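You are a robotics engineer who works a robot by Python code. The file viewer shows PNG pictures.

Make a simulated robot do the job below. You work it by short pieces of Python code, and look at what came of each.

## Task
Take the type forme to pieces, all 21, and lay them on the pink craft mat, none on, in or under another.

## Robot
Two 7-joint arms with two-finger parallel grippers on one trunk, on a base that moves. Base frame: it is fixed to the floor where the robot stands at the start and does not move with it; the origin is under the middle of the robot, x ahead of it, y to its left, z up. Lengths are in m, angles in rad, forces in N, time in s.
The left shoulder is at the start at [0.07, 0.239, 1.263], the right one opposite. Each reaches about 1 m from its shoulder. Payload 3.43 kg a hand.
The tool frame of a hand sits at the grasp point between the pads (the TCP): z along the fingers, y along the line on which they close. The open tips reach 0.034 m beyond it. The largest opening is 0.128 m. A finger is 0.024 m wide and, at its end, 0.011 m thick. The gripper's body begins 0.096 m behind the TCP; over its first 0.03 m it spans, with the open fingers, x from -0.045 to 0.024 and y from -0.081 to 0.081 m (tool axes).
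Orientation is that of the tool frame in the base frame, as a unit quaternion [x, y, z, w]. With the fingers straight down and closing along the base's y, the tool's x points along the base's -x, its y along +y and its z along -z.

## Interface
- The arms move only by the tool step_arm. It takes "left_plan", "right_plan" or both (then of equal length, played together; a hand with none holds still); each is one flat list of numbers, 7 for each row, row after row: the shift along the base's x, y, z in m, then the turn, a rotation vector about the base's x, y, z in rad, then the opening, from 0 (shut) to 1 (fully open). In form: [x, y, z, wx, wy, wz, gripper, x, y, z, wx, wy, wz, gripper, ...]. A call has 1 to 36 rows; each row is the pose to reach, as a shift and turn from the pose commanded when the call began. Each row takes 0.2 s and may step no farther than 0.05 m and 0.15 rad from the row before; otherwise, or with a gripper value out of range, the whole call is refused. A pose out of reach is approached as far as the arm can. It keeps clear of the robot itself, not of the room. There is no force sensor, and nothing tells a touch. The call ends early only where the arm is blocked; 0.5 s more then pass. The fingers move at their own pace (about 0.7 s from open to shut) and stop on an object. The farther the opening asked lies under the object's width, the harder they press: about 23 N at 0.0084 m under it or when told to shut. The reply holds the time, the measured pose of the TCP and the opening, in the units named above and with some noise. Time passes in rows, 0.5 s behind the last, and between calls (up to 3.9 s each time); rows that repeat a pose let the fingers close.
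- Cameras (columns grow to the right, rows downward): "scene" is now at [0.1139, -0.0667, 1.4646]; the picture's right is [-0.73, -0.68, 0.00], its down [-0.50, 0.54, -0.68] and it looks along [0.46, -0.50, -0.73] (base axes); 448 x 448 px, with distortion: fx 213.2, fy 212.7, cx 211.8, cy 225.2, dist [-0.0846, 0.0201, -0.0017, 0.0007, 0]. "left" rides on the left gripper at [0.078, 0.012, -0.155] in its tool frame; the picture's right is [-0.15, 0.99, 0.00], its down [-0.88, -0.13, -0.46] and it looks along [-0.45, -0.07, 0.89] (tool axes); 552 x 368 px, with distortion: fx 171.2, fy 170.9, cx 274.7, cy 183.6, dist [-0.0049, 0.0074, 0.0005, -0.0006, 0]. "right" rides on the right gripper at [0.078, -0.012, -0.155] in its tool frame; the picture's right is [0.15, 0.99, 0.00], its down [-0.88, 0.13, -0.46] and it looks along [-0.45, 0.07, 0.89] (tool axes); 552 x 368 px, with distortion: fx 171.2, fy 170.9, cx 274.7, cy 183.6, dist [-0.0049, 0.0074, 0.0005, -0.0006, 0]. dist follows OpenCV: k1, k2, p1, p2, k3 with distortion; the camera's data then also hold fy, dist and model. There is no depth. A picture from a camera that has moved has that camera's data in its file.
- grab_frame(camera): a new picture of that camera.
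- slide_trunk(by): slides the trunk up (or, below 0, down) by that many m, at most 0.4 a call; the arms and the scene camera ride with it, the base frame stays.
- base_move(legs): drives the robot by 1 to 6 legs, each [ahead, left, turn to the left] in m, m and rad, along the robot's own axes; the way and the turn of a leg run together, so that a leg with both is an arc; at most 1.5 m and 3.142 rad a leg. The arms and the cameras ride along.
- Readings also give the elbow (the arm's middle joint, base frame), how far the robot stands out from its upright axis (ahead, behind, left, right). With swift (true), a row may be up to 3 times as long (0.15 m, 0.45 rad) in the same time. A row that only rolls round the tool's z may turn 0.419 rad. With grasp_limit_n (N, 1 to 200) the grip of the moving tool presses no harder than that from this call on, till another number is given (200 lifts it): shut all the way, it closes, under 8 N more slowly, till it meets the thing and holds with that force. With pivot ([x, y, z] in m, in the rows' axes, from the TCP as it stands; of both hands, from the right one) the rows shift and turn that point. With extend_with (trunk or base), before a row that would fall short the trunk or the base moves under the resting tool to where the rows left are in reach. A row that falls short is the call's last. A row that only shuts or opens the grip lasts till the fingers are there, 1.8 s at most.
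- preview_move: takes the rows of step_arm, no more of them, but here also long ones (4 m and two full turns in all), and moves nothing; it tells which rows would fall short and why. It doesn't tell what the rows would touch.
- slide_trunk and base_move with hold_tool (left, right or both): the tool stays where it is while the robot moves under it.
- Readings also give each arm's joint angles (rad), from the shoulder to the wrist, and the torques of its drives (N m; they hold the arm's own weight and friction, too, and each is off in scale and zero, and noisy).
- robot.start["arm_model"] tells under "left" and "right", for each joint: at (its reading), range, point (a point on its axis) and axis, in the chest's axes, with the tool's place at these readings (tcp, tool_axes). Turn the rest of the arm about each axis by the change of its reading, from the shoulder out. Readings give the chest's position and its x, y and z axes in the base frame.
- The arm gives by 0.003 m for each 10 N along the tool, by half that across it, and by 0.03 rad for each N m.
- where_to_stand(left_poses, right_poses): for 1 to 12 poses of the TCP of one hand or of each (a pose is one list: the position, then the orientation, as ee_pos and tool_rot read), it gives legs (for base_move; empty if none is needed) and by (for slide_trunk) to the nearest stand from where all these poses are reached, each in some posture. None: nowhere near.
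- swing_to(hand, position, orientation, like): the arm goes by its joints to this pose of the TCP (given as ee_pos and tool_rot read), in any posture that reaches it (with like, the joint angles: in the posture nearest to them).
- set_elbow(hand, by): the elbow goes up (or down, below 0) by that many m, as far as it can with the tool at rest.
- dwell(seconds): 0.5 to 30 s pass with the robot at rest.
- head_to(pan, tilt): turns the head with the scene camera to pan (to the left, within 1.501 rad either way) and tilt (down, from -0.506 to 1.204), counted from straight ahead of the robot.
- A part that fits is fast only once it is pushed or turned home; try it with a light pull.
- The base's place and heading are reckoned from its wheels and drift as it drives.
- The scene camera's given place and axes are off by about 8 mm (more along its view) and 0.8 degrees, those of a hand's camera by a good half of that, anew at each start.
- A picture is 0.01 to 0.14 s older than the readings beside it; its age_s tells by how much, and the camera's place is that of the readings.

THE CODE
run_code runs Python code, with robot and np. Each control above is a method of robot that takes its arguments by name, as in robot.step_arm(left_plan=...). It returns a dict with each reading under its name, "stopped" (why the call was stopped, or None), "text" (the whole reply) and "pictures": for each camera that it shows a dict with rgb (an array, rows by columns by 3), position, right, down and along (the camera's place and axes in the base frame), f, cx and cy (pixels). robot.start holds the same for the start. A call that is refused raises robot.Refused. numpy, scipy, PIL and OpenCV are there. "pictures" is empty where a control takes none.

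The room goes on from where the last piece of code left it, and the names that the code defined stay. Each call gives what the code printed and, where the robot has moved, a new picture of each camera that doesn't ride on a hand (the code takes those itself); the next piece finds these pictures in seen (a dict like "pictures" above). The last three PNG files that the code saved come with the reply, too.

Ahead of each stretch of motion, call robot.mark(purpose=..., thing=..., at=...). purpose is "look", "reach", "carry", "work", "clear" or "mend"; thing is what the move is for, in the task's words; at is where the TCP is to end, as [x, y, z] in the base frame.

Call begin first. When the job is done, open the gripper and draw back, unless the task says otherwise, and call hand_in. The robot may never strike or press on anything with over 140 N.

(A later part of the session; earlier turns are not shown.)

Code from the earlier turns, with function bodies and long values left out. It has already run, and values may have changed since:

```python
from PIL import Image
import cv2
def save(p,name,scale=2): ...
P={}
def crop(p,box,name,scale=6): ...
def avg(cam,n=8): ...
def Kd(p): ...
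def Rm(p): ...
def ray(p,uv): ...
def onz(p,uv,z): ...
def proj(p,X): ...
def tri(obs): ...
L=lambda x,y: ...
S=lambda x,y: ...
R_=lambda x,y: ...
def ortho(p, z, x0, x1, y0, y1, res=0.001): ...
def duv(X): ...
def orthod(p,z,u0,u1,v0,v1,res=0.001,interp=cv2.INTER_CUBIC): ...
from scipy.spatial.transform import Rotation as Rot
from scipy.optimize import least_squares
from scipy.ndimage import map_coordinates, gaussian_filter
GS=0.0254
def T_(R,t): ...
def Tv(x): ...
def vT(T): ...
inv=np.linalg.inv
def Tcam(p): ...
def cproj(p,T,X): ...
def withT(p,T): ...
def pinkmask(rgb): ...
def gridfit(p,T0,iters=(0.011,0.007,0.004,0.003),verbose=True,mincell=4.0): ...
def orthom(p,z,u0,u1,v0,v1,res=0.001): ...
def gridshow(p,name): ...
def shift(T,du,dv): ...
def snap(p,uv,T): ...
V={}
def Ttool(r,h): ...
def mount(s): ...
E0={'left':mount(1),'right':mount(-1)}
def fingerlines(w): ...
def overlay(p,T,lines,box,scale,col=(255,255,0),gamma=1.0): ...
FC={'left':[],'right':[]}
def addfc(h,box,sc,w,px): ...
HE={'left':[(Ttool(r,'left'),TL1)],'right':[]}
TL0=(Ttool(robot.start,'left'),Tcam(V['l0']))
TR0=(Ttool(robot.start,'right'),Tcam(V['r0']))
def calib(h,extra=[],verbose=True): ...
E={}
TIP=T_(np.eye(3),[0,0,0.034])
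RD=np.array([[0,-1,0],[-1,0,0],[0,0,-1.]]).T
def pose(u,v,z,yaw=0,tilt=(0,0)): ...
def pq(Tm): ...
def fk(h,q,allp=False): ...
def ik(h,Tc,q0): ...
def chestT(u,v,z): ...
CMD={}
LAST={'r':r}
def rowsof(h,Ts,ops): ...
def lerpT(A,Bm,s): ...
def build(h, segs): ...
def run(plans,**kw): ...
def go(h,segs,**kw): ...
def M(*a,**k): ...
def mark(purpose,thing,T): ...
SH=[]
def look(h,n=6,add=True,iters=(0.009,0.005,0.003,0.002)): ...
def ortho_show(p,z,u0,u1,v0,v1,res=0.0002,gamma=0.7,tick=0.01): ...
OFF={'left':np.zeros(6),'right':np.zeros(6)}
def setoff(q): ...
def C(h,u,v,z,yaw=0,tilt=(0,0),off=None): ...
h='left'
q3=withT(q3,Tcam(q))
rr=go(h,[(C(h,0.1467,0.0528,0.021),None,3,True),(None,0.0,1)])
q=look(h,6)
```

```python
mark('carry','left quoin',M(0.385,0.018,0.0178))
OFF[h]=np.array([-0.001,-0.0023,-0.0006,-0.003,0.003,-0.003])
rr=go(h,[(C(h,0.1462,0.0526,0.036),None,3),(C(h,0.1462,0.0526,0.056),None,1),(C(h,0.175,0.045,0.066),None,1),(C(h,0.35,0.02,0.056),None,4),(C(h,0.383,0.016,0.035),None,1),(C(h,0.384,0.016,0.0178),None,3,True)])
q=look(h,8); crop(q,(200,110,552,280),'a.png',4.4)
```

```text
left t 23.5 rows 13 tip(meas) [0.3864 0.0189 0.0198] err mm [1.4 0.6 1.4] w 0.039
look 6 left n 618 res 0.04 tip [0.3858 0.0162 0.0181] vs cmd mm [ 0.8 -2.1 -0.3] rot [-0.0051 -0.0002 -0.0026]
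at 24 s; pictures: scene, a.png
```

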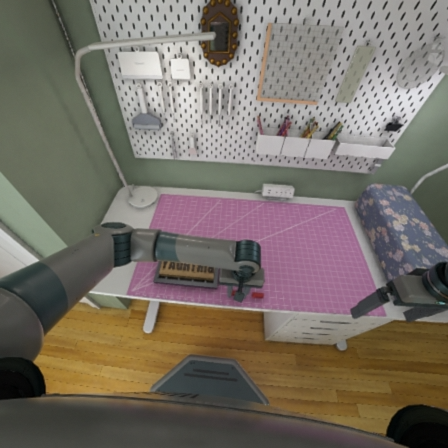

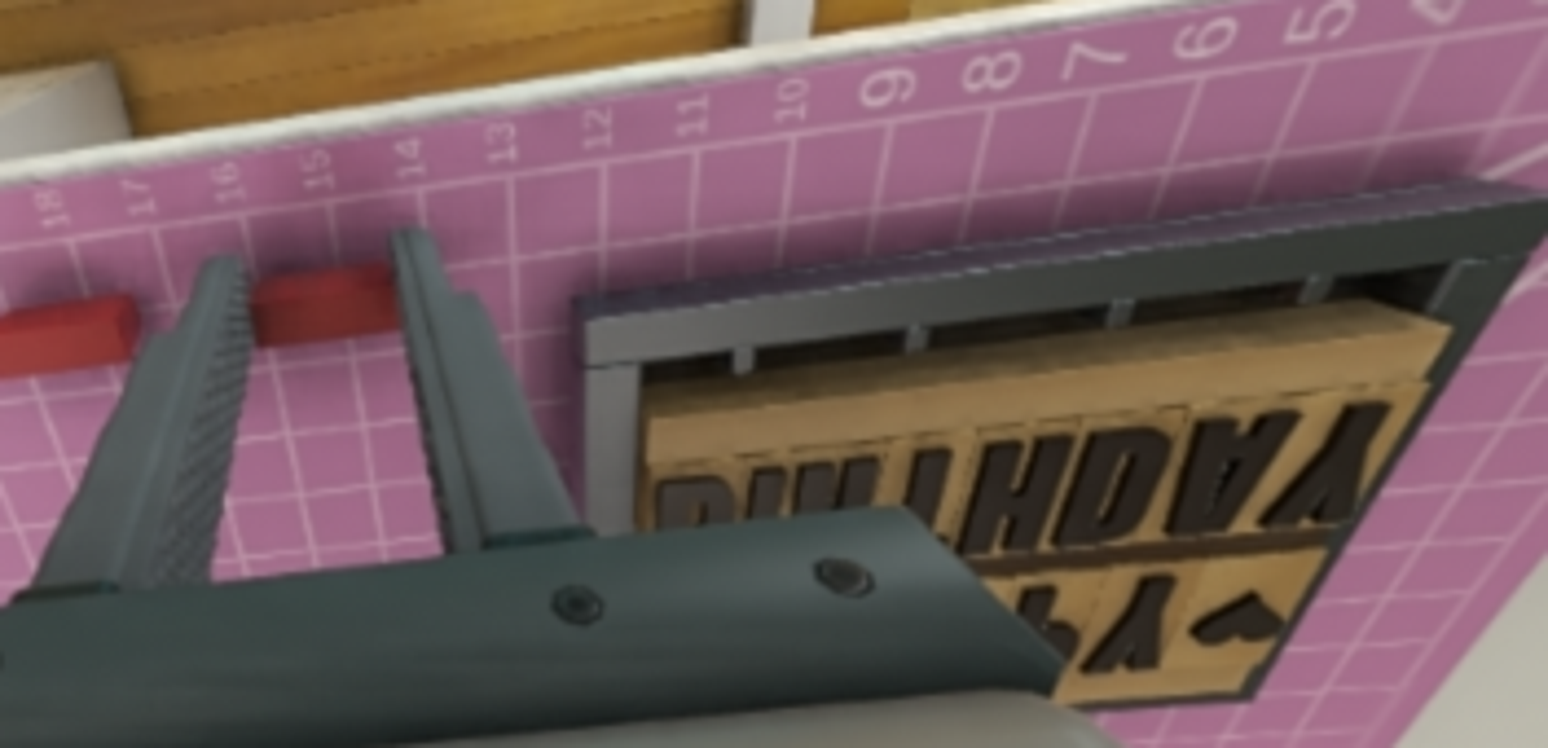

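```python
def edgefit(views,axis,c0,z0,span,w=0.003,sign=0,chan=None,verbose=True):
    # a horizontal edge at u=c (axis 0) or v=c (axis 1), height z; returns c,z by intersecting views
    A=[];b=[];info=[]
    for k in views:
        ss=np.arange(-w,w,0.00005); tt=np.linspace(span[0],span[1],40)
        S_,T2=np.meshgrid(c0+ss,tt)
        W=np.dstack([S_,T2,np.full_like(S_,z0)]) if axis==0 else np.dstack([T2,S_,np.full_like(S_,z0)])
        uv=cproj(k,Tcam(k),W)
        pr=np.stack([map_coordinates(k['rgb'][...,c].astype(float),[uv[...,1],uv[...,0]],order=3).mean(0) for c in range(3)],-1)
        d=np.gradient(gaussian_filter(pr,(3,0)),axis=0)
        g=np.linalg.norm(d,axis=1) if sign==0 else sign*d.sum(1)
        i=g[5:-5].argmax()+5; c=c0+ss[i]; cp=k['position']
        sl=(c-cp[axis])/(z0-cp[2]); A.append([1,-sl]); b.append(c); info.append((round(c*1e3,1),round(sl,2)))
    x=np.linalg.lstsq(np.array(A),np.array(b),rcond=None)[0]
    if verbose: print('uv'[axis],'c %.1f z %.1f'%(x[0]*1e3,(z0+x[1])*1e3),info,'res',np.round((np.array(A)@x-b)*1e3,1))
    return x[0],z0+x[1]
l0,l1=V['l0'],V['l1']
print('chase left outer top'); edgefit([l1,SH[0],SH[1],SH[2],SH[4],SH[5],SH[6]],0,0.0795,0.019,(0.043,0.06))
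print('chase right outer top'); edgefit([l0,SH[0],SH[1],SH[2]],0,0.3145,0.019,(0.042,0.052))
print('chase right outer bottom'); edgefit([q3,SH[6],SH[3]],0,0.3145,0.0,(0.06,0.1))
print('chase front inner top'); edgefit([l0,l1,SH[1],SH[2],SH[6],q3],1,0.054,0.019,(0.18,0.195),sign=-1)
print('furniture front top'); edgefit([l1,SH[1],SH[2],SH[6],q3],1,0.069,0.025,(0.178,0.195),sign=1)
print('furniture left top'); edgefit([l0,l1,SH[0],SH[1],SH[2],SH[6]],0,0.0945,0.025,(0.072,0.083),sign=1)
print('Y left top'); edgefit([l0,l1,SH[0],SH[1],SH[2],SH[6]],0,0.094,0.025,(0.088,0.1),sign=1)
print('furniture right top'); edgefit([l0,l1,SH[4],SH[6],q3],0,0.299,0.025,(0.072,0.083),sign=-1)
print('reglet front'); edgefit([l0,l1,SH[0],SH[1],SH[2],SH[6],q3],1,0.1364,0.025,(0.1,0.16),sign=-1)
print('reglet back'); edgefit([l0,l1,SH[0],SH[1],SH[2],SH[6],q3],1,0.1448,0.025,(0.1,0.16),sign=1)
print('head back'); edgefit([l0,l1,SH[6],q3],1,0.213,0.025,(0.1,0.16),sign=-1)
print('chase back'); edgefit([l0,l1,SH[6],q3],1,0.229,0.019,(0.1,0.16),sign=1)
Image.fromarray(np.vstack([ortho_show(k,0.019,0.07,0.33,0.03,0.10,0.0002,0.5) for k in (SH[6],SH[4],q3)])).save('a.png')
Image.fromarray(ortho_show(l1,0.025,0.07,0.33,0.03,0.24,0.0002,0.8)).save('b.png')
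```

```text
chase left outer top
u c 77.6 z 18.3 [(np.float64(78.3), np.float64(0.63)), (np.float64(78.2), np.float64(0.68)), (np.float64(78.2), np.float64(0.8)), (np.float64(78.2), np.float64(0.76)), (np.float64(77.6), np.float64(0.26)), (np.float64(77.4), np.float64(0.28)), (np.float64(78.4), np.float64(1.57))] res [-0.3 -0.1 -0.1 -0.1  0.1  0.3  0.2]
chase right outer top
u c 314.4 z 21.0 [(np.float64(317.1), np.float64(-1.32)), (np.float64(315.3), np.float64(-0.36)), (np.float64(315.2), np.float64(-0.43)), (np.float64(315.2), np.float64(-0.41))] res [-0.  -0.1  0.1  0. ]
chase right outer bottom
u c 317.0 z 5.1 [(np.float64(313.7), np.float64(0.65)), (np.float64(315.6), np.float64(0.27)), (np.float64(313.7), np.float64(0.65))] res [-0. -0. -0.]
chase front inner top
v c 53.7 z 19.2 [(np.float64(53.8), np.float64(-0.22)), (np.float64(53.8), np.float64(0.22)), (np.float64(53.6), np.float64(-0.4)), (np.float64(53.6), np.float64(-0.38)), (np.float64(54.0), np.float64(-0.63)), (np.float64(53.9), np.float64(-0.62))] res [-0.  -0.1  0.2  0.1 -0.1 -0.1]
furniture front top
v c 68.8 z 26.0 [(np.float64(68.6), np.float64(0.19)), (np.float64(69.4), np.float64(-0.49)), (np.float64(69.4), np.float64(-0.47)), (np.float64(69.6), np.float64(-0.73)), (np.float64(69.5), np.float64(-0.72))] res [ 0.  -0.  -0.  -0.   0.1]
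furniture left top
u c 94.4 z 24.7 [(np.float64(94.1), np.float64(-0.85)), (np.float64(94.5), np.float64(0.6)), (np.float64(94.4), np.float64(0.62)), (np.float64(94.8), np.float64(0.74)), (np.float64(94.9), np.float64(0.69)), (np.float64(94.6), np.float64(1.53))] res [ 0.1  0.1  0.1 -0.2 -0.3  0.2]
Y left top
u c 94.3 z 26.6 [(np.float64(95.6), np.float64(-0.85)), (np.float64(93.5), np.float64(0.6)), (np.float64(93.4), np.float64(0.63)), (np.float64(93.1), np.float64(0.74)), (np.float64(93.3), np.float64(0.7)), (np.float64(91.8), np.float64(1.54))] res [ 0.1 -0.1 -0.   0.1 -0.1  0.1]
furniture right top
u c 299.2 z 24.9 [(np.float64(299.0), np.float64(-1.3)), (np.float64(298.9), np.float64(0.15)), (np.float64(299.2), np.float64(-0.84)), (np.float64(299.5), np.float64(0.39)), (np.float64(299.2), np.float64(0.82))] res [ 0.   0.3 -0.1 -0.3  0.1]
reglet front
v c 135.4 z 27.5 [(np.float64(136.6), np.float64(-0.4)), (np.float64(135.4), np.float64(0.05)), (np.float64(136.9), np.float64(-0.74)), (np.float64(137.5), np.float64(-0.86)), (np.float64(137.4), np.float64(-0.81)), (np.float64(138.4), np.float64(-1.11)), (np.float64(138.3), np.float64(-1.1))] res [-0.1 -0.1  0.4  0.1  0.  -0.2 -0.1]
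reglet back
v c 145.8 z 26.2 [(np.float64(146.1), np.float64(-0.42)), (np.float64(145.7), np.float64(0.02)), (np.float64(146.9), np.float64(-0.78)), (np.float64(147.1), np.float64(-0.91)), (np.float64(147.0), np.float64(-0.86)), (np.float64(147.3), np.float64(-1.16)), (np.float64(146.7), np.float64(-1.15))] res [ 0.2  0.  -0.1 -0.2 -0.2 -0.1  0.5]
head back
v c 212.7 z 25.0 [(np.float64(212.4), np.float64(-0.57)), (np.float64(213.0), np.float64(-0.12)), (np.float64(212.8), np.float64(-1.53)), (np.float64(212.9), np.float64(-1.52))] res [ 0.3 -0.2  0.  -0.1]
chase back
v c 229.2 z 18.3 [(np.float64(228.4), np.float64(-0.6)), (np.float64(229.3), np.float64(-0.16)), (np.float64(228.0), np.float64(-1.56)), (np.float64(228.3), np.float64(-1.55))] res [ 0.4 -0.2  0.1 -0.2]
at 24 s; pictures: a.png, b.png
```

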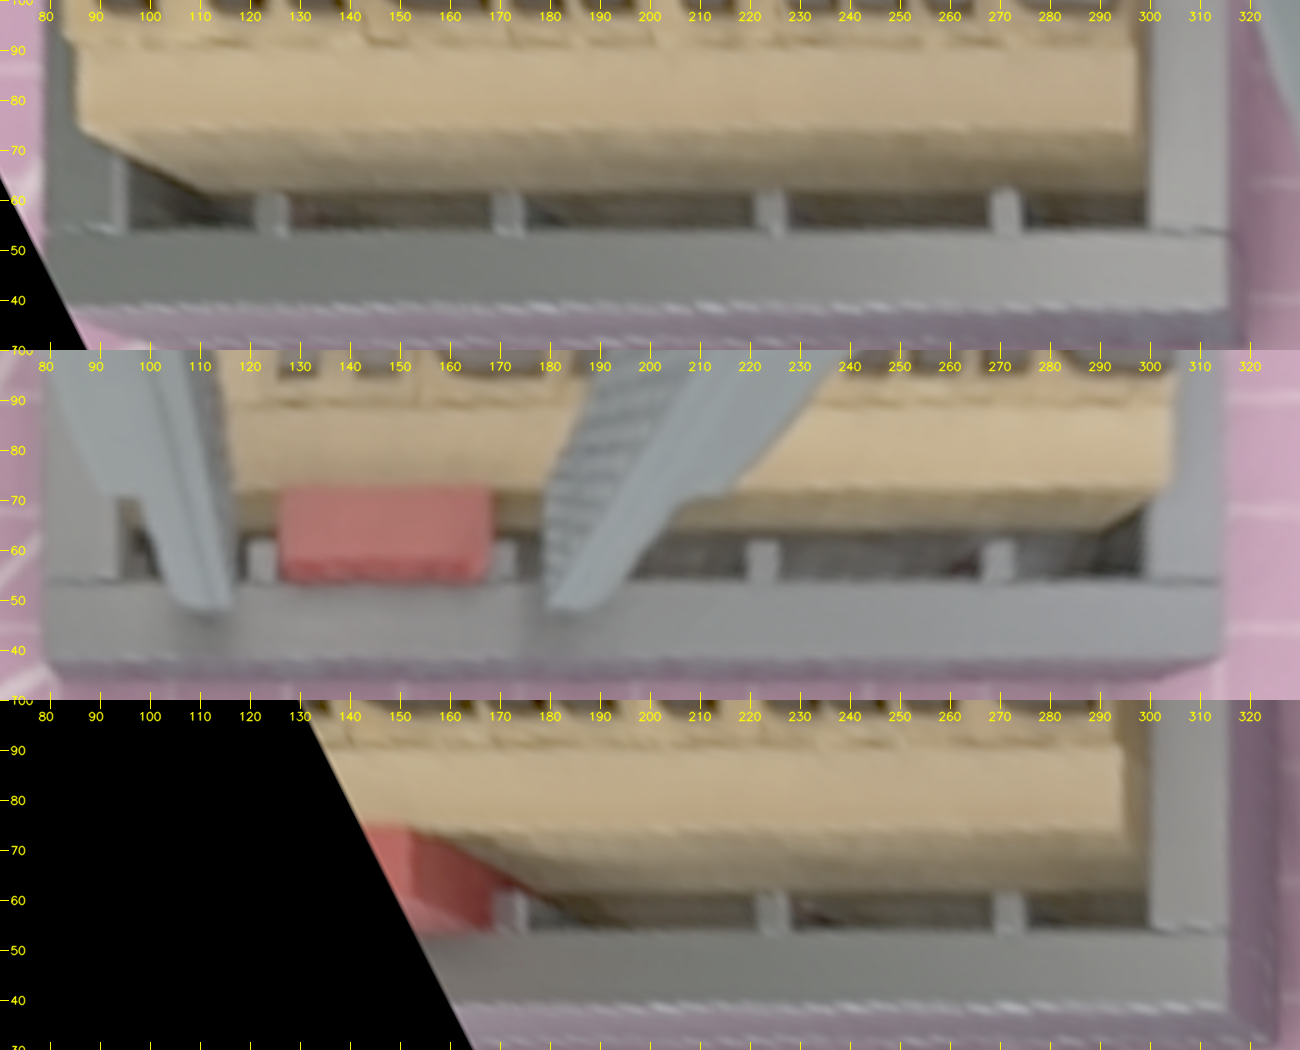

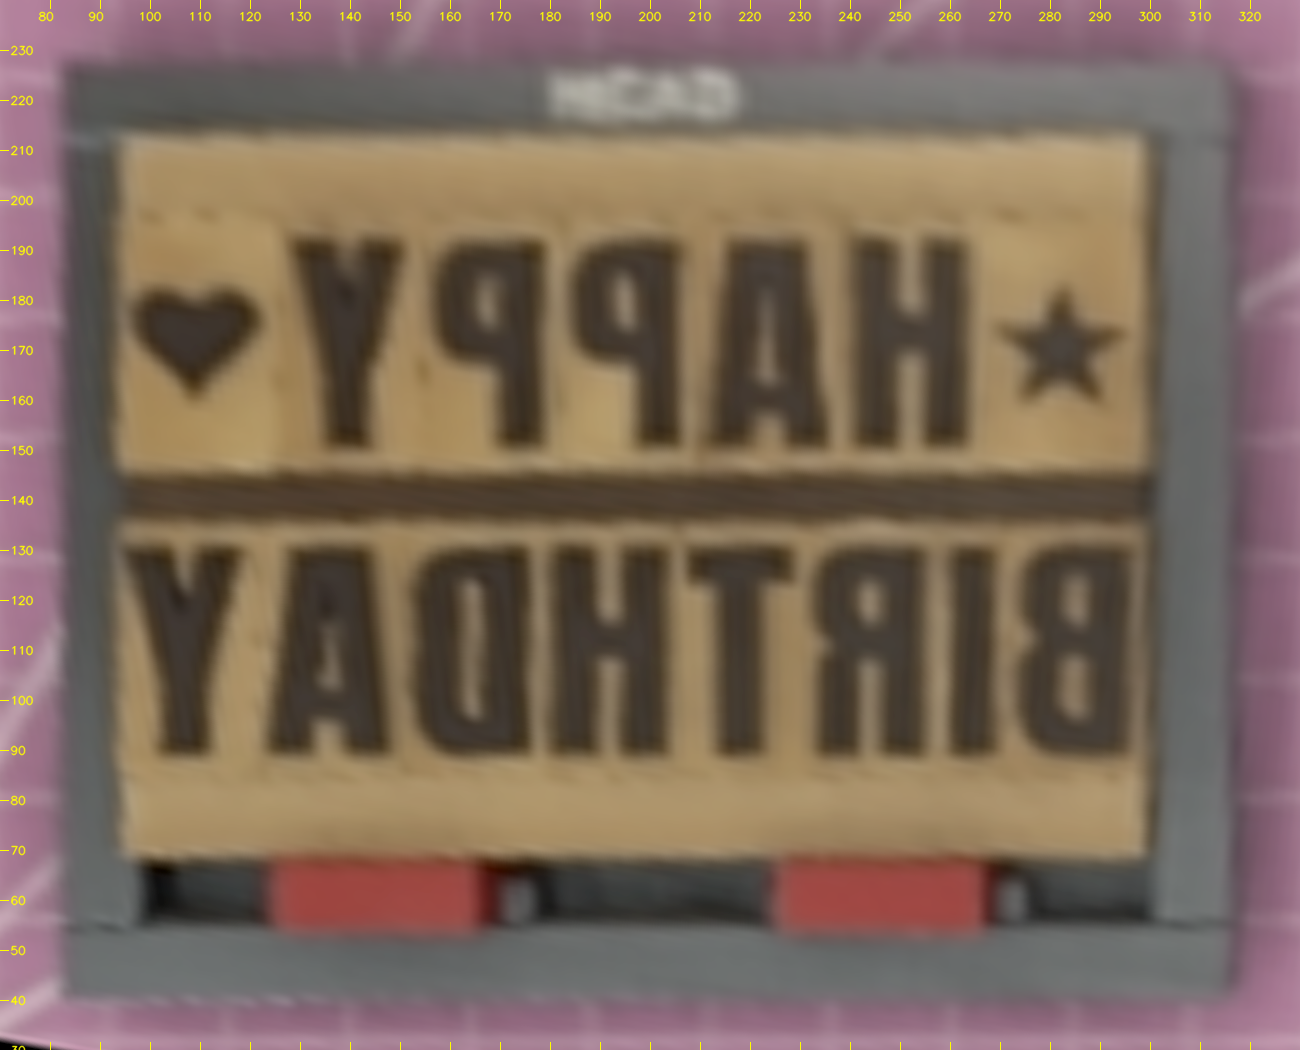

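```python
def toolortho(p,Ee,z,y0,y1,x0,x1,res=0.0001):
    ys=y0+res*np.arange(int(round((y1-y0)/res))); xs=x1-res*np.arange(int(round((x1-x0)/res)))
    Y,X=np.meshgrid(ys,xs); W=np.dstack([X,Y,np.full_like(X,z)])
    uv=cproj(p,Ee,W).astype(np.float32); im=cv2.remap(p['rgb'],uv[...,0],uv[...,1],cv2.INTER_CUBIC)
    im=(255*(im/255.)**0.7).astype(np.uint8).copy()
    return im
ims=[]
for p,w in [(P['left1'],0.128),(SH[0],0.0659),(SH[4],0.0563),(SH[3],0.0391),(SH[5],0.039)]:
    row=[]
    for s in (-1,1):
        y0=s*w/2-0.016; im=toolortho(p,E['left'],0.034,y0,y0+0.032,-0.02,0.02)
        cv2.rectangle(im,(160,80),(160+s*110,320),(255,255,0),1); row.append(im)
    ims.append(np.vstack(row))
Image.fromarray(np.hstack(ims)).save('a.png')
# hand-eye with free grid scale
def f(x):
    Ee=E['left']; B_=T_(Rot.from_rotvec([x[5],x[6],0]).as_matrix()@Rot.from_euler('z',x[3]).as_matrix(),x[:3]); res=[]
    for Tt,Tc in HE['left']:
        Tc=Tc.copy(); Tc[:3,3]*=x[4]
        d=vT(inv(Tt)@B_@Tc@inv(Ee)); res+=[d[:3]/0.0008,d[3:]/0.003]
    return np.concatenate(res)
sol=least_squares(f,[0.505,-0.337,0.687,-1.927,1,0,0],x_scale=0.001); print(sol.x); print(np.round(sol.fun.reshape(-1,6),1))
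```

```text
[ 0.506  -0.3392  0.6891 -1.9264  0.9951 -0.0008 -0.0014]
[[-1.1  0.2 -0.1 -0.  -0.3 -0.1]
 [-0.4 -1.2  0.1 -0.3 -0.2  0.3]
 [ 0.8  0.8 -0.8  0.3 -0.1 -0.2]
 [ 0.3 -0.6 -0.1 -0.  -0.7 -0. ]
 [-0.4  0.3  0.6  0.3  0.4 -0.2]
 [-0.2  0.   0.2  0.7  0.8  0.2]
 [ 0.5 -0.2 -0.9  0.5 -0.4  0.3]
 [ 0.4  0.7  0.9 -0.3 -0.3  0.4]]
at 24 s; pictures: a.png
```

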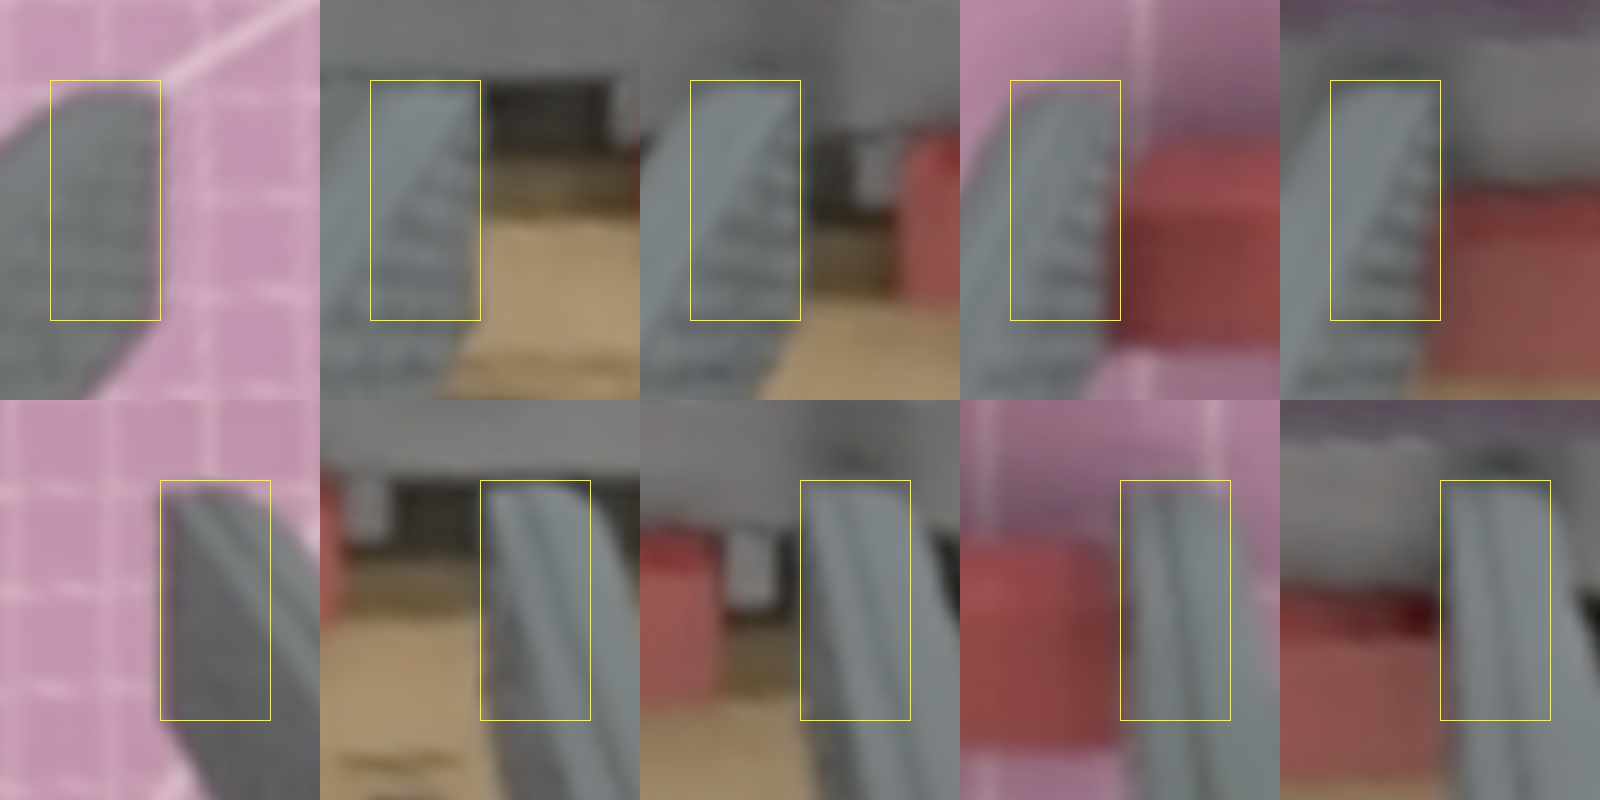

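```python
sc=0.9951; GS*=sc
for k in list(V.values())+SH+[q3]: k['position']=k['position']*sc
HE['left']=[(Tt,T_(Tc[:3,:3],Tc[:3,3]*sc)) for Tt,Tc in HE['left']]
TL0=(TL0[0],Tcam(V['l0'])); TR0=(TR0[0],Tcam(V['r0']))
CONTACT={'left':[(Tcam(SH[1]),0.0187),(Tcam(SH[5]),0.0187)],'right':[]}
PAR={'gap':0.002,'hw':0.0115}
def calib(h,extra=[],verbose=True,fixgap=None):
    p=P[h]; X=np.array([f[0] for f in FC[h]]); U=np.array([f[1] for f in FC[h]])
    def XX(x):
        Y=X.copy(); Y[:,1]+=np.sign(X[:,1])*x[10]/2; Y[:,0]=np.sign(X[:,0])*x[11]; return Y
    def f(x):
        Ee=E0[h]@Tv(x[:6]); res=[x[:3]/0.005,x[3:6]/0.008,((cproj(p,Ee,XX(x))-U)/0.3).ravel(),[(x[10]-(0.001 if fixgap is None else fixgap))/(0.003 if fixgap is None else 0.0001),(x[11]-0.0115)/0.001]]
        B_=T_(Rot.from_euler('z',x[9]).as_matrix(),x[6:9])
        for Tt,Tc in HE[h]:
            d=vT(inv(Tt)@B_@Tc@inv(Ee)); res+=[d[:3]/0.0008,d[3:]/0.002]
        for Tt,Tc in extra: res.append(((Tt@Ee@inv(Tc))[:2,2])/0.003)
        for Tc,z in CONTACT[h]: res.append([((Tc@inv(Ee)@TIP)[2,3]-z)/0.0003])
        return np.concatenate(res)
    sol=least_squares(f,np.r_[np.zeros(6),0.506,-0.339,0.688,-1.926,0.001,0.0115],x_scale=0.001)
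    x=sol.x; Ee=E0[h]@Tv(x[:6]); B_=T_(Rot.from_euler('z',x[9]).as_matrix(),x[6:9])
    if verbose:
        print(h,'dE',x[:6],'E pos',Ee[:3,3],'B',x[6:10],'gap,hw',x[10:],'cost',round(sol.cost,1)); print('px res',np.round(cproj(p,Ee,XX(x))-U,2).tolist())
    return Ee,B_
E['left'],TBM=calib('left',[TL0])
for k in SH:
    k['tool']=Tcam(k)@inv(E['left']); c=inv(TBM)@k['cmd']; t=k['tool']
    print((t@TIP)[:3,3],np.round(((t@TIP)[:3,3]-(c@TIP)[:3,3])*1e3,1),np.round(Rot.from_matrix(t[:3,:3]@c[:3,:3].T).as_rotvec(),4),np.round(Rot.from_matrix(t[:3,:3]@RD.T).as_rotvec(),4))
Image.fromarray(ortho_show(l1,0.029,0.07,0.33,0.03,0.24,0.0002,0.8)).save('b.png')
Image.fromarray(np.vstack([ortho_show(k,0.0264,0.08,0.31,0.075,0.125,0.00015,1.0) for k in (SH[0],SH[2],SH[4],SH[6])])).save('a.png')
```

```text
left dE [ 0.0028 -0.0018 -0.0033  0.0106 -0.0027  0.0029] E pos [ 0.0806  0.0153 -0.1571] B [ 0.5047 -0.3383  0.6931 -1.9273] gap,hw [0.0022 0.0115] cost 18.1
px res [[0.01, -0.25], [0.76, 0.17], [-0.33, -0.0], [-0.17, 0.21], [-0.28, 0.22], [-0.44, -0.19], [0.22, 0.07], [0.28, -0.35]]
[0.2453 0.0536 0.0544] [-0.2 -0.   0.3] [-0.0004  0.0051 -0.0008] [-0.0004  0.0051 -0.0002]
[0.2457 0.0574 0.0187] [-1.1  0.4  3.6] [-0.0059  0.0059 -0.0025] [-0.0042  0.001  -0.0006]
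[0.2463 0.0566 0.0305] [-0.5 -0.4 -0.1] [-0.0062  0.0064 -0.003 ] [-0.0046  0.0014 -0.0011]
[0.4604 0.0202 0.0134] [0.8 0.2 0.8] [-0.0008  0.003  -0.0025] [ 0.0008 -0.0019 -0.0007]
[0.146  0.0547 0.0334] [-0.2 -0.1  0.6] [-0.0021  0.0017 -0.0037] [-0.0005 -0.0032 -0.0018]
[0.1457 0.0544 0.0189] [-0.8 -0.3  3.5] [-0.0056  0.0059 -0.003 ] [-0.0022  0.0044  0.0017]
[0.3843 0.0181 0.0132] [0.7 0.2 0.8] [-0.0039  0.     -0.0022] [-0.0009 -0.003   0.0014]
at 24 s; pictures: b.png, a.png
```

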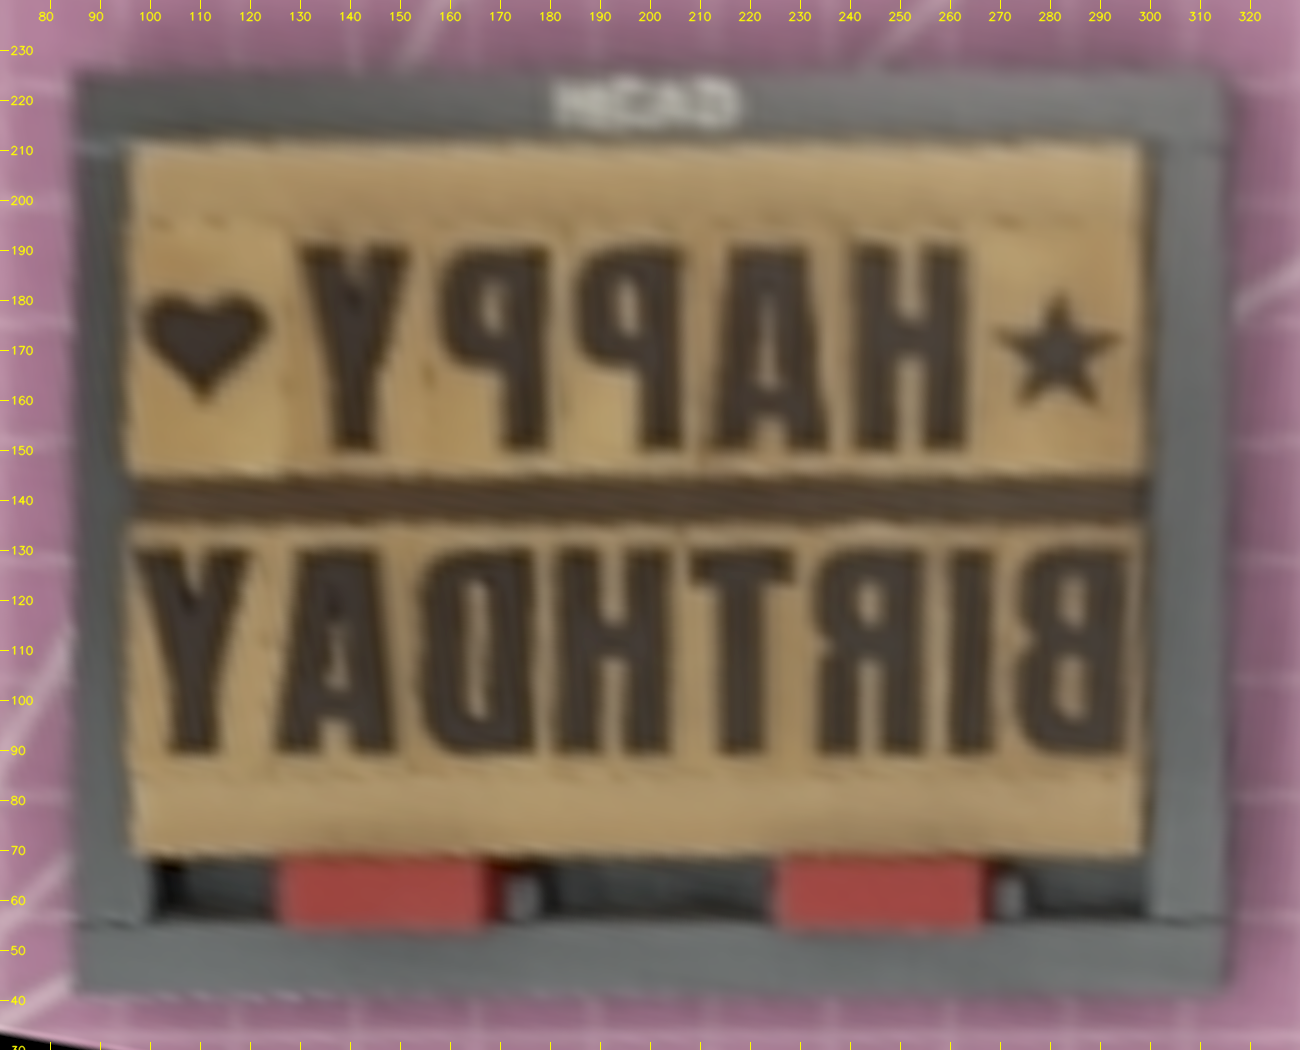

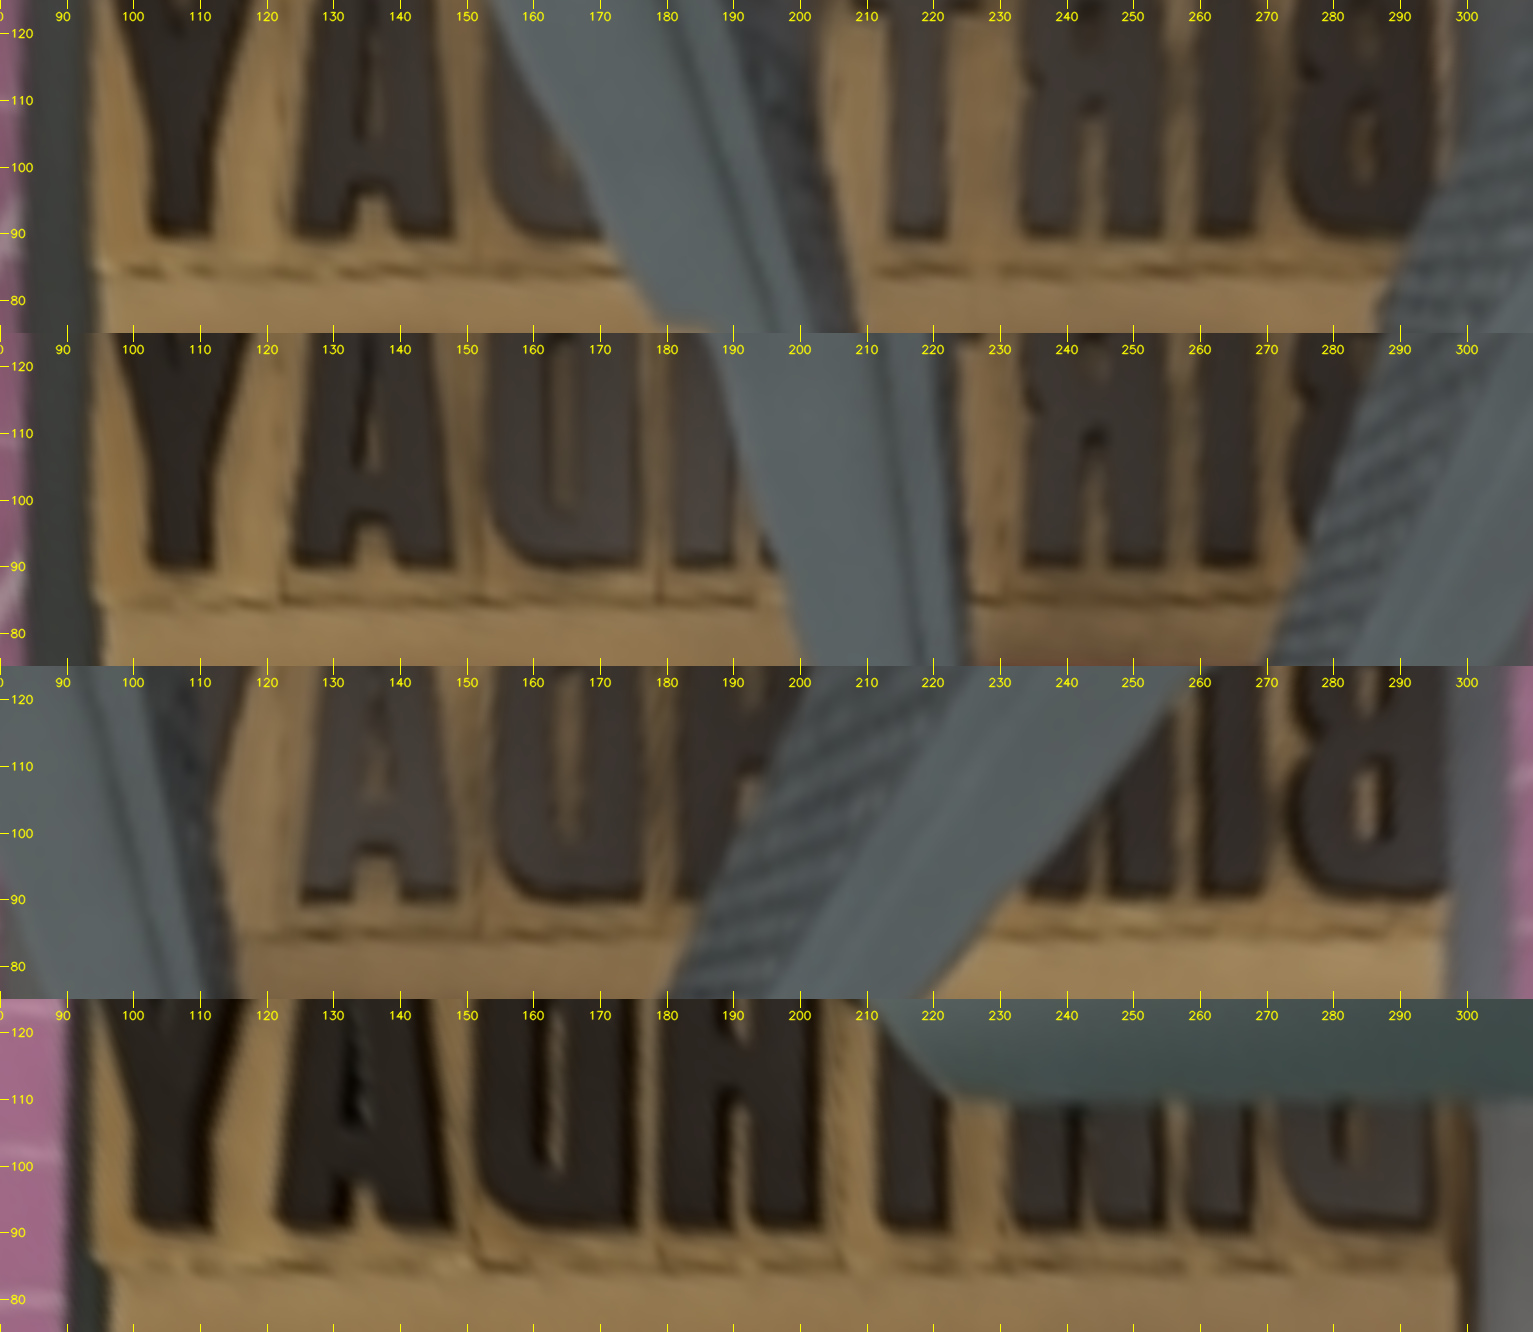

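```python
rr=LAST['r']
Tch=inv(TBM)@T_(np.array(rr['chest axes']).T,rr['chest position']); print(Tch[:3,3],rr['left_joint angles'],rr['right_joint angles'],inv(TBM)@np.r_[rr['left_elbow'],1],inv(TBM)@np.r_[rr['right_elbow'],1])
print('right tip',(inv(TBM)@CMD['right']@TIP)[:3,3])
def chain(h,ch,poses,q0):
    out=[];qq=np.array(q0)
    for a in poses:
        qq,e=ik(h,inv(ch)@pose(*a),qq); el=ch[:3,:3]@fk(h,qq,True)[1][3]+ch[:3,3]
        print(h,np.round(a,3),'e %.1f'%(e*1e3),np.round(qq,2),'elbow',np.round(el,2))
hp=np.pi/2
for du,dv in [(0,0),(0.025,0.065)]:
    ch=shift(Tch,du,dv); print('---',du,dv)
    chain('left',ch,[(0.25,0.05,0.05,-0.8),(0.082,0.07,0.02,-hp),(0.082,0.33,0.015,-hp),(0.36,0.24,0.015,-hp),(0.54,0.24,0.015,-hp),(0.54,0.16,0.015,-hp),(0.54,0.08,0.015,-hp),(0.36,0.08,0.015,-hp)],rr['left_joint angles'])
    chain('right',ch,[(0.5,0.0,0.1,0.8),(0.31,0.07,0.02,hp),(0.31,0.33,0.015,hp)],rr['right_joint angles'])
```

```text
[ 0.3172 -0.4043  0.5685] [0.918, 0.15, -1.602, 1.744, 0.911, -1.555, 1.613] [0.148, 1.541, -0.431, 2.513, -1.82, 1.431, -2.173] [0.0445 0.003  0.3091 1.    ] [ 0.9819 -0.3038  0.5474  1.    ]
right tip [ 0.7282 -0.0895  0.2205]
--- 0 0
left [ 0.25  0.05  0.05 -0.8 ] e 0.0 [ 1.11  0.45 -1.71  1.94  1.05 -1.42  0.76] elbow [-0.08  0.02  0.39]
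left [ 0.082  0.07   0.02  -1.571] e 0.0 [ 1.2   0.78 -1.88  1.93  1.08 -1.16 -0.26] elbow [-0.2  -0.04  0.44]
left [ 0.082  0.33   0.015 -1.571] e 0.0 [ 1.2   0.36 -1.65  0.84  1.44 -1.19 -1.05] elbow [-0.05  0.04  0.42]
left [ 0.36   0.24   0.015 -1.571] e 0.0 [ 1.17  0.02 -1.7   1.    1.3  -1.25 -0.52] elbow [0.1  0.06 0.4 ]
left [ 0.54   0.24   0.015 -1.571] e 31.0 [ 1.11 -0.38 -1.57  0.52  1.19 -1.23 -0.61] elbow [0.27 0.01 0.4 ]
left [ 0.54   0.16   0.015 -1.571] e 0.0 [ 1.07 -0.35 -1.62  0.74  1.16 -1.32 -0.41] elbow [0.26 0.   0.38]
left [ 0.54   0.08   0.015 -1.571] e 0.0 [ 1.06 -0.26 -1.7   1.11  1.11 -1.37 -0.12] elbow [0.22 0.01 0.37]
left [ 0.36   0.08   0.015 -1.571] e 0.0 [ 1.08  0.17 -1.72  1.62  1.07 -1.38 -0.04] elbow [0.03 0.04 0.36]
right [0.5 0.  0.1 0.8] e 0.0 [ 0.62  0.69 -1.04  2.25 -2.22  1.85 -2.68] elbow [ 0.81 -0.12  0.3 ]
right [0.31  0.07  0.02  1.571] e 0.1 [ 1.43  0.12 -2.2   1.72 -1.85  0.96 -2.98] elbow [0.58 0.08 0.49]
right [0.31  0.33  0.015 1.571] e 116.9 [ 1.56 -0.06 -2.55  1.29 -1.74  0.55 -2.98] elbow [0.51 0.09 0.54]
--- 0.025 0.065
left [ 0.25  0.05  0.05 -0.8 ] e 0.0 [ 1.09  0.52 -1.78  2.13  0.97 -1.44  0.91] elbow [-0.08  0.07  0.38]
left [ 0.082  0.07   0.02  -1.571] e 0.0 [ 1.22  0.87 -2.02  2.11  0.96 -1.12 -0.13] elbow [-0.21  0.    0.45]
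left [ 0.082  0.33   0.015 -1.571] e 0.0 [ 1.23  0.55 -1.77  1.22  1.41 -1.12 -0.83] elbow [-0.1   0.09  0.44]
left [ 0.36   0.24   0.015 -1.571] e 0.0 [ 1.2   0.16 -1.79  1.35  1.26 -1.23 -0.28] elbow [0.07 0.12 0.41]
left [ 0.54   0.24   0.015 -1.571] e 0.0 [ 1.14 -0.3  -1.76  0.78  1.31 -1.25 -0.4 ] elbow [0.26 0.09 0.4 ]
left [ 0.54   0.16   0.015 -1.571] e 0.0 [ 1.14 -0.22 -1.81  1.15  1.23 -1.29 -0.1 ] elbow [0.22 0.1  0.39]
left [ 0.54   0.08   0.015 -1.571] e 0.0 [ 1.11 -0.19 -1.85  1.39  1.15 -1.33  0.14] elbow [0.21 0.09 0.38]
left [ 0.36   0.08   0.015 -1.571] e 0.0 [ 1.16  0.22 -1.9   1.83  1.06 -1.3   0.19] elbow [0.04 0.11 0.39]
right [0.5 0.  0.1 0.8] e 0.0 [ 0.55  0.65 -1.1   2.4  -2.29  1.93 -2.52] elbow [ 0.81 -0.07  0.27]
right [0.31  0.07  0.02  1.571] e 0.0 [ 1.07  0.21 -1.79  1.85 -2.14  1.42 -2.98] elbow [0.64 0.1  0.36]
right [0.31  0.33  0.015 1.571] e 86.3 [ 1.58 -0.11 -2.55  1.37 -1.67  0.57 -2.98] elbow [0.52 0.15 0.55]
at 24 s; pictures: none, as the robot has not moved
```

```python
for du,dv in [(0.025,0.055)]:
    ch=shift(Tch,du,dv); print('---',du,dv)
    chain('right',ch,[(0.65,0.0,0.18,-0.3),(0.5,0.03,0.1,-0.8),(0.31,0.07,0.02,-hp),(0.31,0.2,0.02,-hp),(0.31,0.33,0.015,-hp)],rr['right_joint angles'])
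    chain('right',ch,[(0.5,0.03,0.1,0),(0.31,0.07,0.02,0),(0.31,0.33,0.015,0)],rr['right_joint angles'])
```

```text
--- 0.025 0.055
right [ 0.65  0.    0.18 -0.3 ] e 1.2 [ 0.45  1.03 -0.67  2.49 -1.99  1.86 -1.69] elbow [ 0.94 -0.16  0.37]
right [ 0.5   0.03  0.1  -0.8 ] e 0.0 [ 0.51  0.59 -0.95  2.3  -2.31  1.99 -1.07] elbow [ 0.8  -0.09  0.25]
right [ 0.31   0.07   0.02  -1.571] e 0.0 [ 0.48  0.12 -1.04  1.82 -2.64  1.94 -0.41] elbow [ 0.6  -0.07  0.2 ]
right [ 0.31   0.2    0.02  -1.571] e 0.0 [ 0.67  0.05 -0.96  1.44 -2.57  1.79 -0.6 ] elbow [ 0.58 -0.    0.24]
right [ 0.31   0.33   0.015 -1.571] e 0.0 [ 0.9  -0.1  -0.91  0.82 -2.52  1.54 -0.87] elbow [0.51 0.06 0.32]
right [0.5  0.03 0.1  0.  ] e 0.0 [ 0.52  0.59 -0.97  2.3  -2.3   1.98 -1.86] elbow [ 0.8  -0.08  0.26]
right [0.31 0.07 0.02 0.  ] e 0.0 [ 0.65  0.19 -1.26  1.82 -2.45  1.81 -1.78] elbow [ 0.63 -0.02  0.24]
right [0.31  0.33  0.015 0.   ] e 0.0 [ 0.97 -0.06 -1.13  0.82 -2.31  1.47 -2.36] elbow [0.53 0.08 0.34]
at 24 s; pictures: none, as the robot has not moved
```

```python
def calibR(pairs,verbose=True):
    # pairs: (tool pose in mat frame from the readings, camera pose in mat frame, weight)
    h='right';p=P[h]; X=np.array([f[0] for f in FC[h]]); U=np.array([f[1] for f in FC[h]])
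    Y=X.copy(); Y[:,1]+=np.sign(X[:,1])*0.0011; Y[:,0]=np.sign(X[:,0])*0.0115
    def f(x):
        Ee=E0[h]@Tv(x); res=[x[:3]/0.005,x[3:6]/0.008,((cproj(p,Ee,Y)-U)/0.3).ravel()]
        for Tm,Tc,wt in pairs:
            d=vT(inv(Tm)@Tc@inv(Ee)); res+=[wt*d[:3]/0.0015,wt*d[3:]/0.003]
        for Tc,z in CONTACT[h]: res.append([((Tc@inv(Ee)@TIP)[2,3]-z)/0.0003])
        return np.concatenate(res)
    sol=least_squares(f,np.zeros(6),x_scale=0.001); Ee=E0[h]@Tv(sol.x)
    if verbose:
        print('dE',sol.x,Ee[:3,3],'cost',round(sol.cost,1),np.round(cproj(p,Ee,Y)-U,2).tolist())
        for Tm,Tc,wt in pairs: print(np.round(vT(inv(Tm)@Tc@inv(Ee))*1e3,1))
    return Ee
E['right']=calibR([(inv(TBM)@TR0[0],TR0[1],0.4)])
qr=look('right',12,add=False,iters=(0.011,0.009,0.007,0.006))
RP=[(inv(TBM)@qr['Tt'],Tcam(qr),1.0),(inv(TBM)@TR0[0],TR0[1],0.4)]
E['right']=calibR(RP)
gridshow(qr,'a.png')
```

```text
dE [-0.0025  0.0039 -0.0002 -0.0047 -0.0014  0.0056] [ 0.0742 -0.014  -0.1569] cost 1.6 [[-0.07, 0.01], [0.07, -0.07], [-0.03, 0.15], [0.02, -0.1]]
[-1.3  0.2 -2.6 -1.5 -3.   1.4]
look 7 right n 580 res 0.09 tip [ 0.7281 -0.0869  0.2233] vs cmd mm [-0.1  2.6  2.9] rot [-0.0029  0.0068  0.0011]
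dE [-0.0034  0.004  -0.0003 -0.0044  0.0024  0.0065] [ 0.0741 -0.0149 -0.1571] cost 5.8 [[-0.01, -0.02], [0.1, -0.08], [-0.08, 0.09], [-0.03, -0.18]]
[-2.9  0.4 -2.8 -1.5 -0.2 -0.1]
[-1.3  0.4 -2.4  2.2 -3.8  2.4]
at 24 s; pictures: a.png
```

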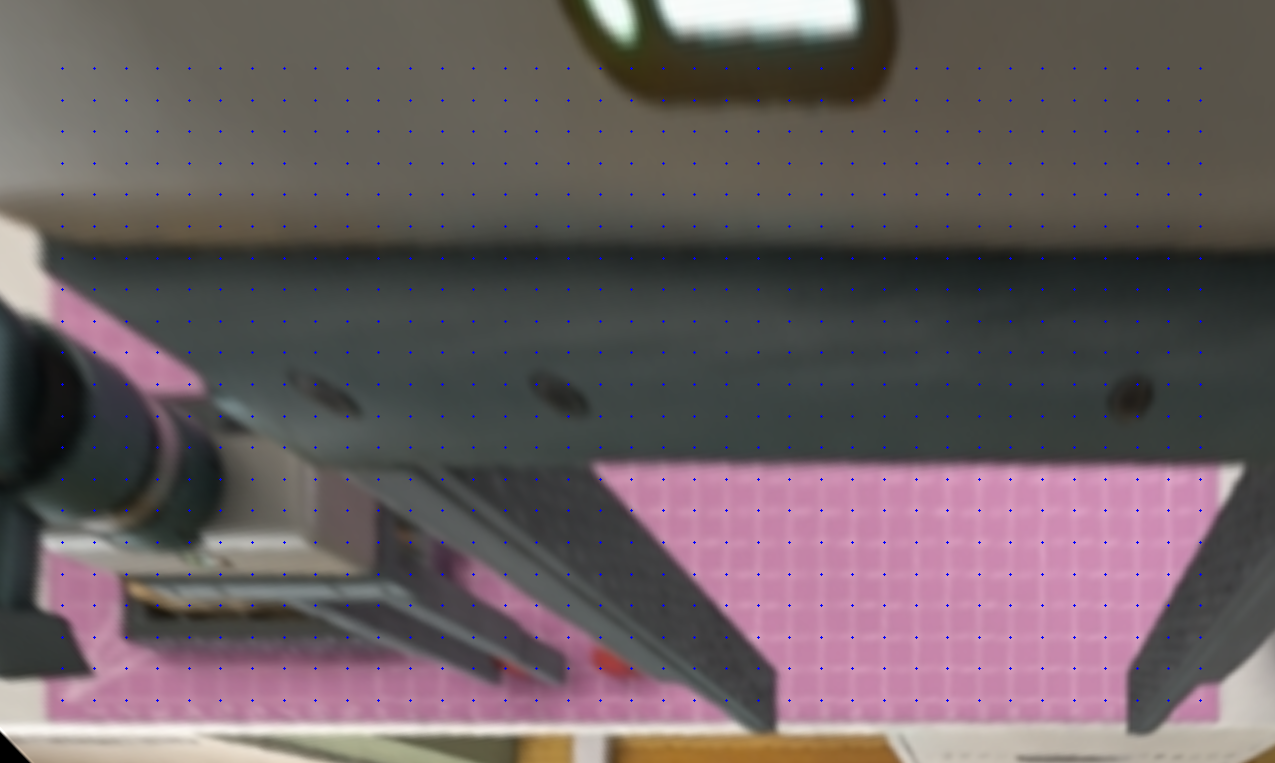

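```python
OFF['left']=np.array([0.0005,0.0002,0.0006,-0.003,0.001,-0.002]); OFF['right']=np.zeros(6)
mark('clear','left quoin',M(0.384,0.018,0.06))
rr=go('left',[(None,0.054,1),(C('left',0.3842,0.018,0.06),None,3)])
def chestB(r): return T_(np.array(r['chest axes']).T,r['chest position'])
def odo(r):
    x,y,t=r['robot x, y, heading']; return T_(Rot.from_euler('z',t).as_matrix(),[x,y,0])
r0=rr
mark('reach','foot furniture strip',M(0.41,0.073,0.06))
r1=robot.base_move(legs=[[0.055,-0.025,0]]); LAST['r']=r1
print(r0['robot x, y, heading'],r1['robot x, y, heading'],r1['stopped'])
D=odo(r1)@inv(odo(r0))
for hh in CMD:
    CMD[hh]=D@CMD[hh]; print(hh,vT(inv(CMD[hh])@Ttool(r1,hh)))
HEold=HE['left']; HE['left']=[]
ql_=look('left',6,iters=(0.011,0.007,0.004,0.002)); qr=look('right',8,add=False,iters=(0.011,0.009,0.007,0.006))
save(ql_,'a.png',2)
```

```text
left t 25.1 rows 4 tip(meas) [0.3836 0.018  0.0607] err mm [-0.1  0.2  1.3] w 0.0542
[0.0142, -0.4899, -0.356] [0.0567, -0.5365, -0.359] None
left [ 0.0025  0.0037 -0.0018 -0.003   0.0034 -0.0035]
right [-0.0012  0.0041 -0.0015 -0.0016  0.0023 -0.003 ]
look 8 left n 978 res 0.05 tip [0.4093 0.072  0.0603] vs cmd mm [-4.5 -1.6  0.9] rot [-0.0029  0.0035  0.0027]
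look 9 right n 783 res 0.08 tip [ 0.7529 -0.0337  0.2233] vs cmd mm [-5.1  1.   2.8] rot [0.0031 0.0025 0.0034]
at 27 s; pictures: scene, a.png
```

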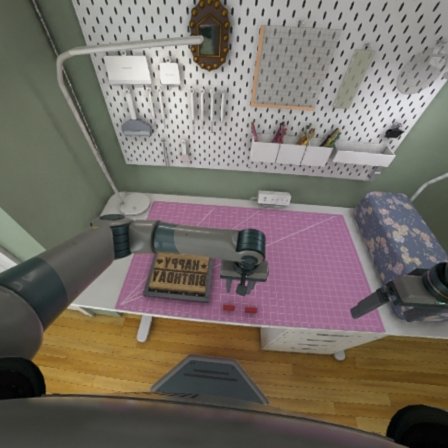

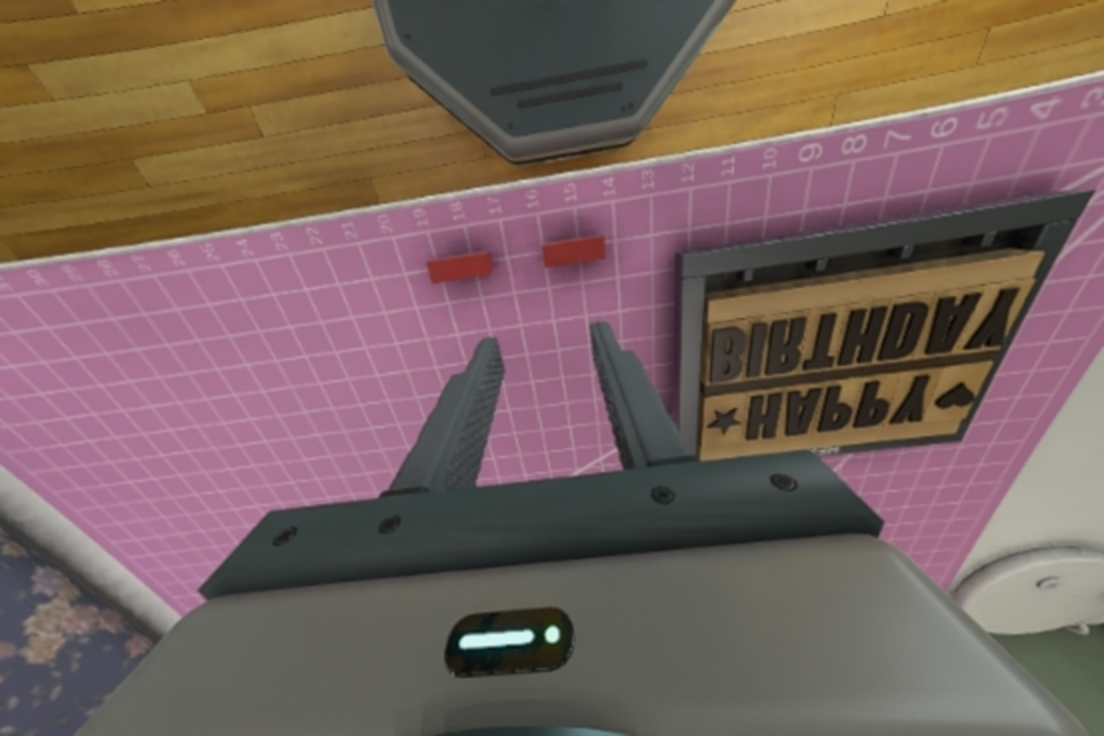

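```python
def reanchor(q,off):
    h=q['h']; t=q['tool']@TIP
    CMD[h]=TBM@T_(Rot.from_rotvec(-off[3:]).as_matrix()@t[:3,:3],t[:3,3]-off[:3])@inv(TIP); OFF[h]=off.copy()
reanchor(ql_,np.array([0.0,0,0.0005,-0.0029,0.0025,-0.002])); reanchor(qr,np.array([0,0,0,0.0,0.004,0.0]))
OFF['left']=np.zeros(6); OFF['right']=np.zeros(6)
pl={'left':build('left',[(C('left',0.077,0.0705,0.042,-hp),0.0,18,True)]),'right':build('right',[(C('right',0.315,0.0705,0.042,-hp),0.0,18,True)])}
pv=robot.preview_move(**{hh+'_plan':rowsof(hh,*pl[hh]) for hh in pl}); print(pv['text'])
for a_,b_ in zip(pl['left'][0],pl['right'][0]): print((inv(TBM)@a_@TIP)[:3,3],(inv(TBM)@b_@TIP)[:3,3])
```

```text
right hand would fall short: row 3, 4, 5, 6 (row 3: joint 4 at its end (1 is at the shoulder); short by 0.021 m and 0.07 rad; the last pose is in reach with the trunk moved by -0.2 m; with extend_with the robot looks for a place from which the rows are in reach)
[0.404  0.072  0.0595] [ 0.7459 -0.032   0.2204]
[0.3941 0.072  0.059 ] [ 0.7328 -0.0289  0.215 ]
[0.3801 0.0719 0.0582] [ 0.7143 -0.0245  0.2074]
[0.3626 0.0718 0.0573] [ 0.6913 -0.0191  0.1978]
[0.3422 0.0717 0.0562] [ 0.6644 -0.0127  0.1867]
[0.3195 0.0716 0.055 ] [ 0.6345 -0.0055  0.1743]
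[0.295  0.0715 0.0537] [0.6022 0.0021 0.1609]
[0.2694 0.0714 0.0523] [0.5685 0.0102 0.147 ]
[0.2432 0.0713 0.0509] [0.5339 0.0184 0.1327]
[0.217  0.0711 0.0495] [0.4994 0.0266 0.1184]
[0.1913 0.071  0.0481] [0.4656 0.0347 0.1044]
[0.1669 0.0709 0.0468] [0.4334 0.0423 0.091 ]
[0.1441 0.0708 0.0456] [0.4034 0.0495 0.0786]
[0.1237 0.0707 0.0445] [0.3766 0.0558 0.0675]
[0.1062 0.0706 0.0436] [0.3535 0.0613 0.0579]
[0.0922 0.0706 0.0428] [0.3351 0.0657 0.0503]
[0.0823 0.0705 0.0423] [0.322  0.0688 0.0449]
[0.077  0.0705 0.042 ] [0.315  0.0705 0.042 ]
at 27 s; pictures: scene
```

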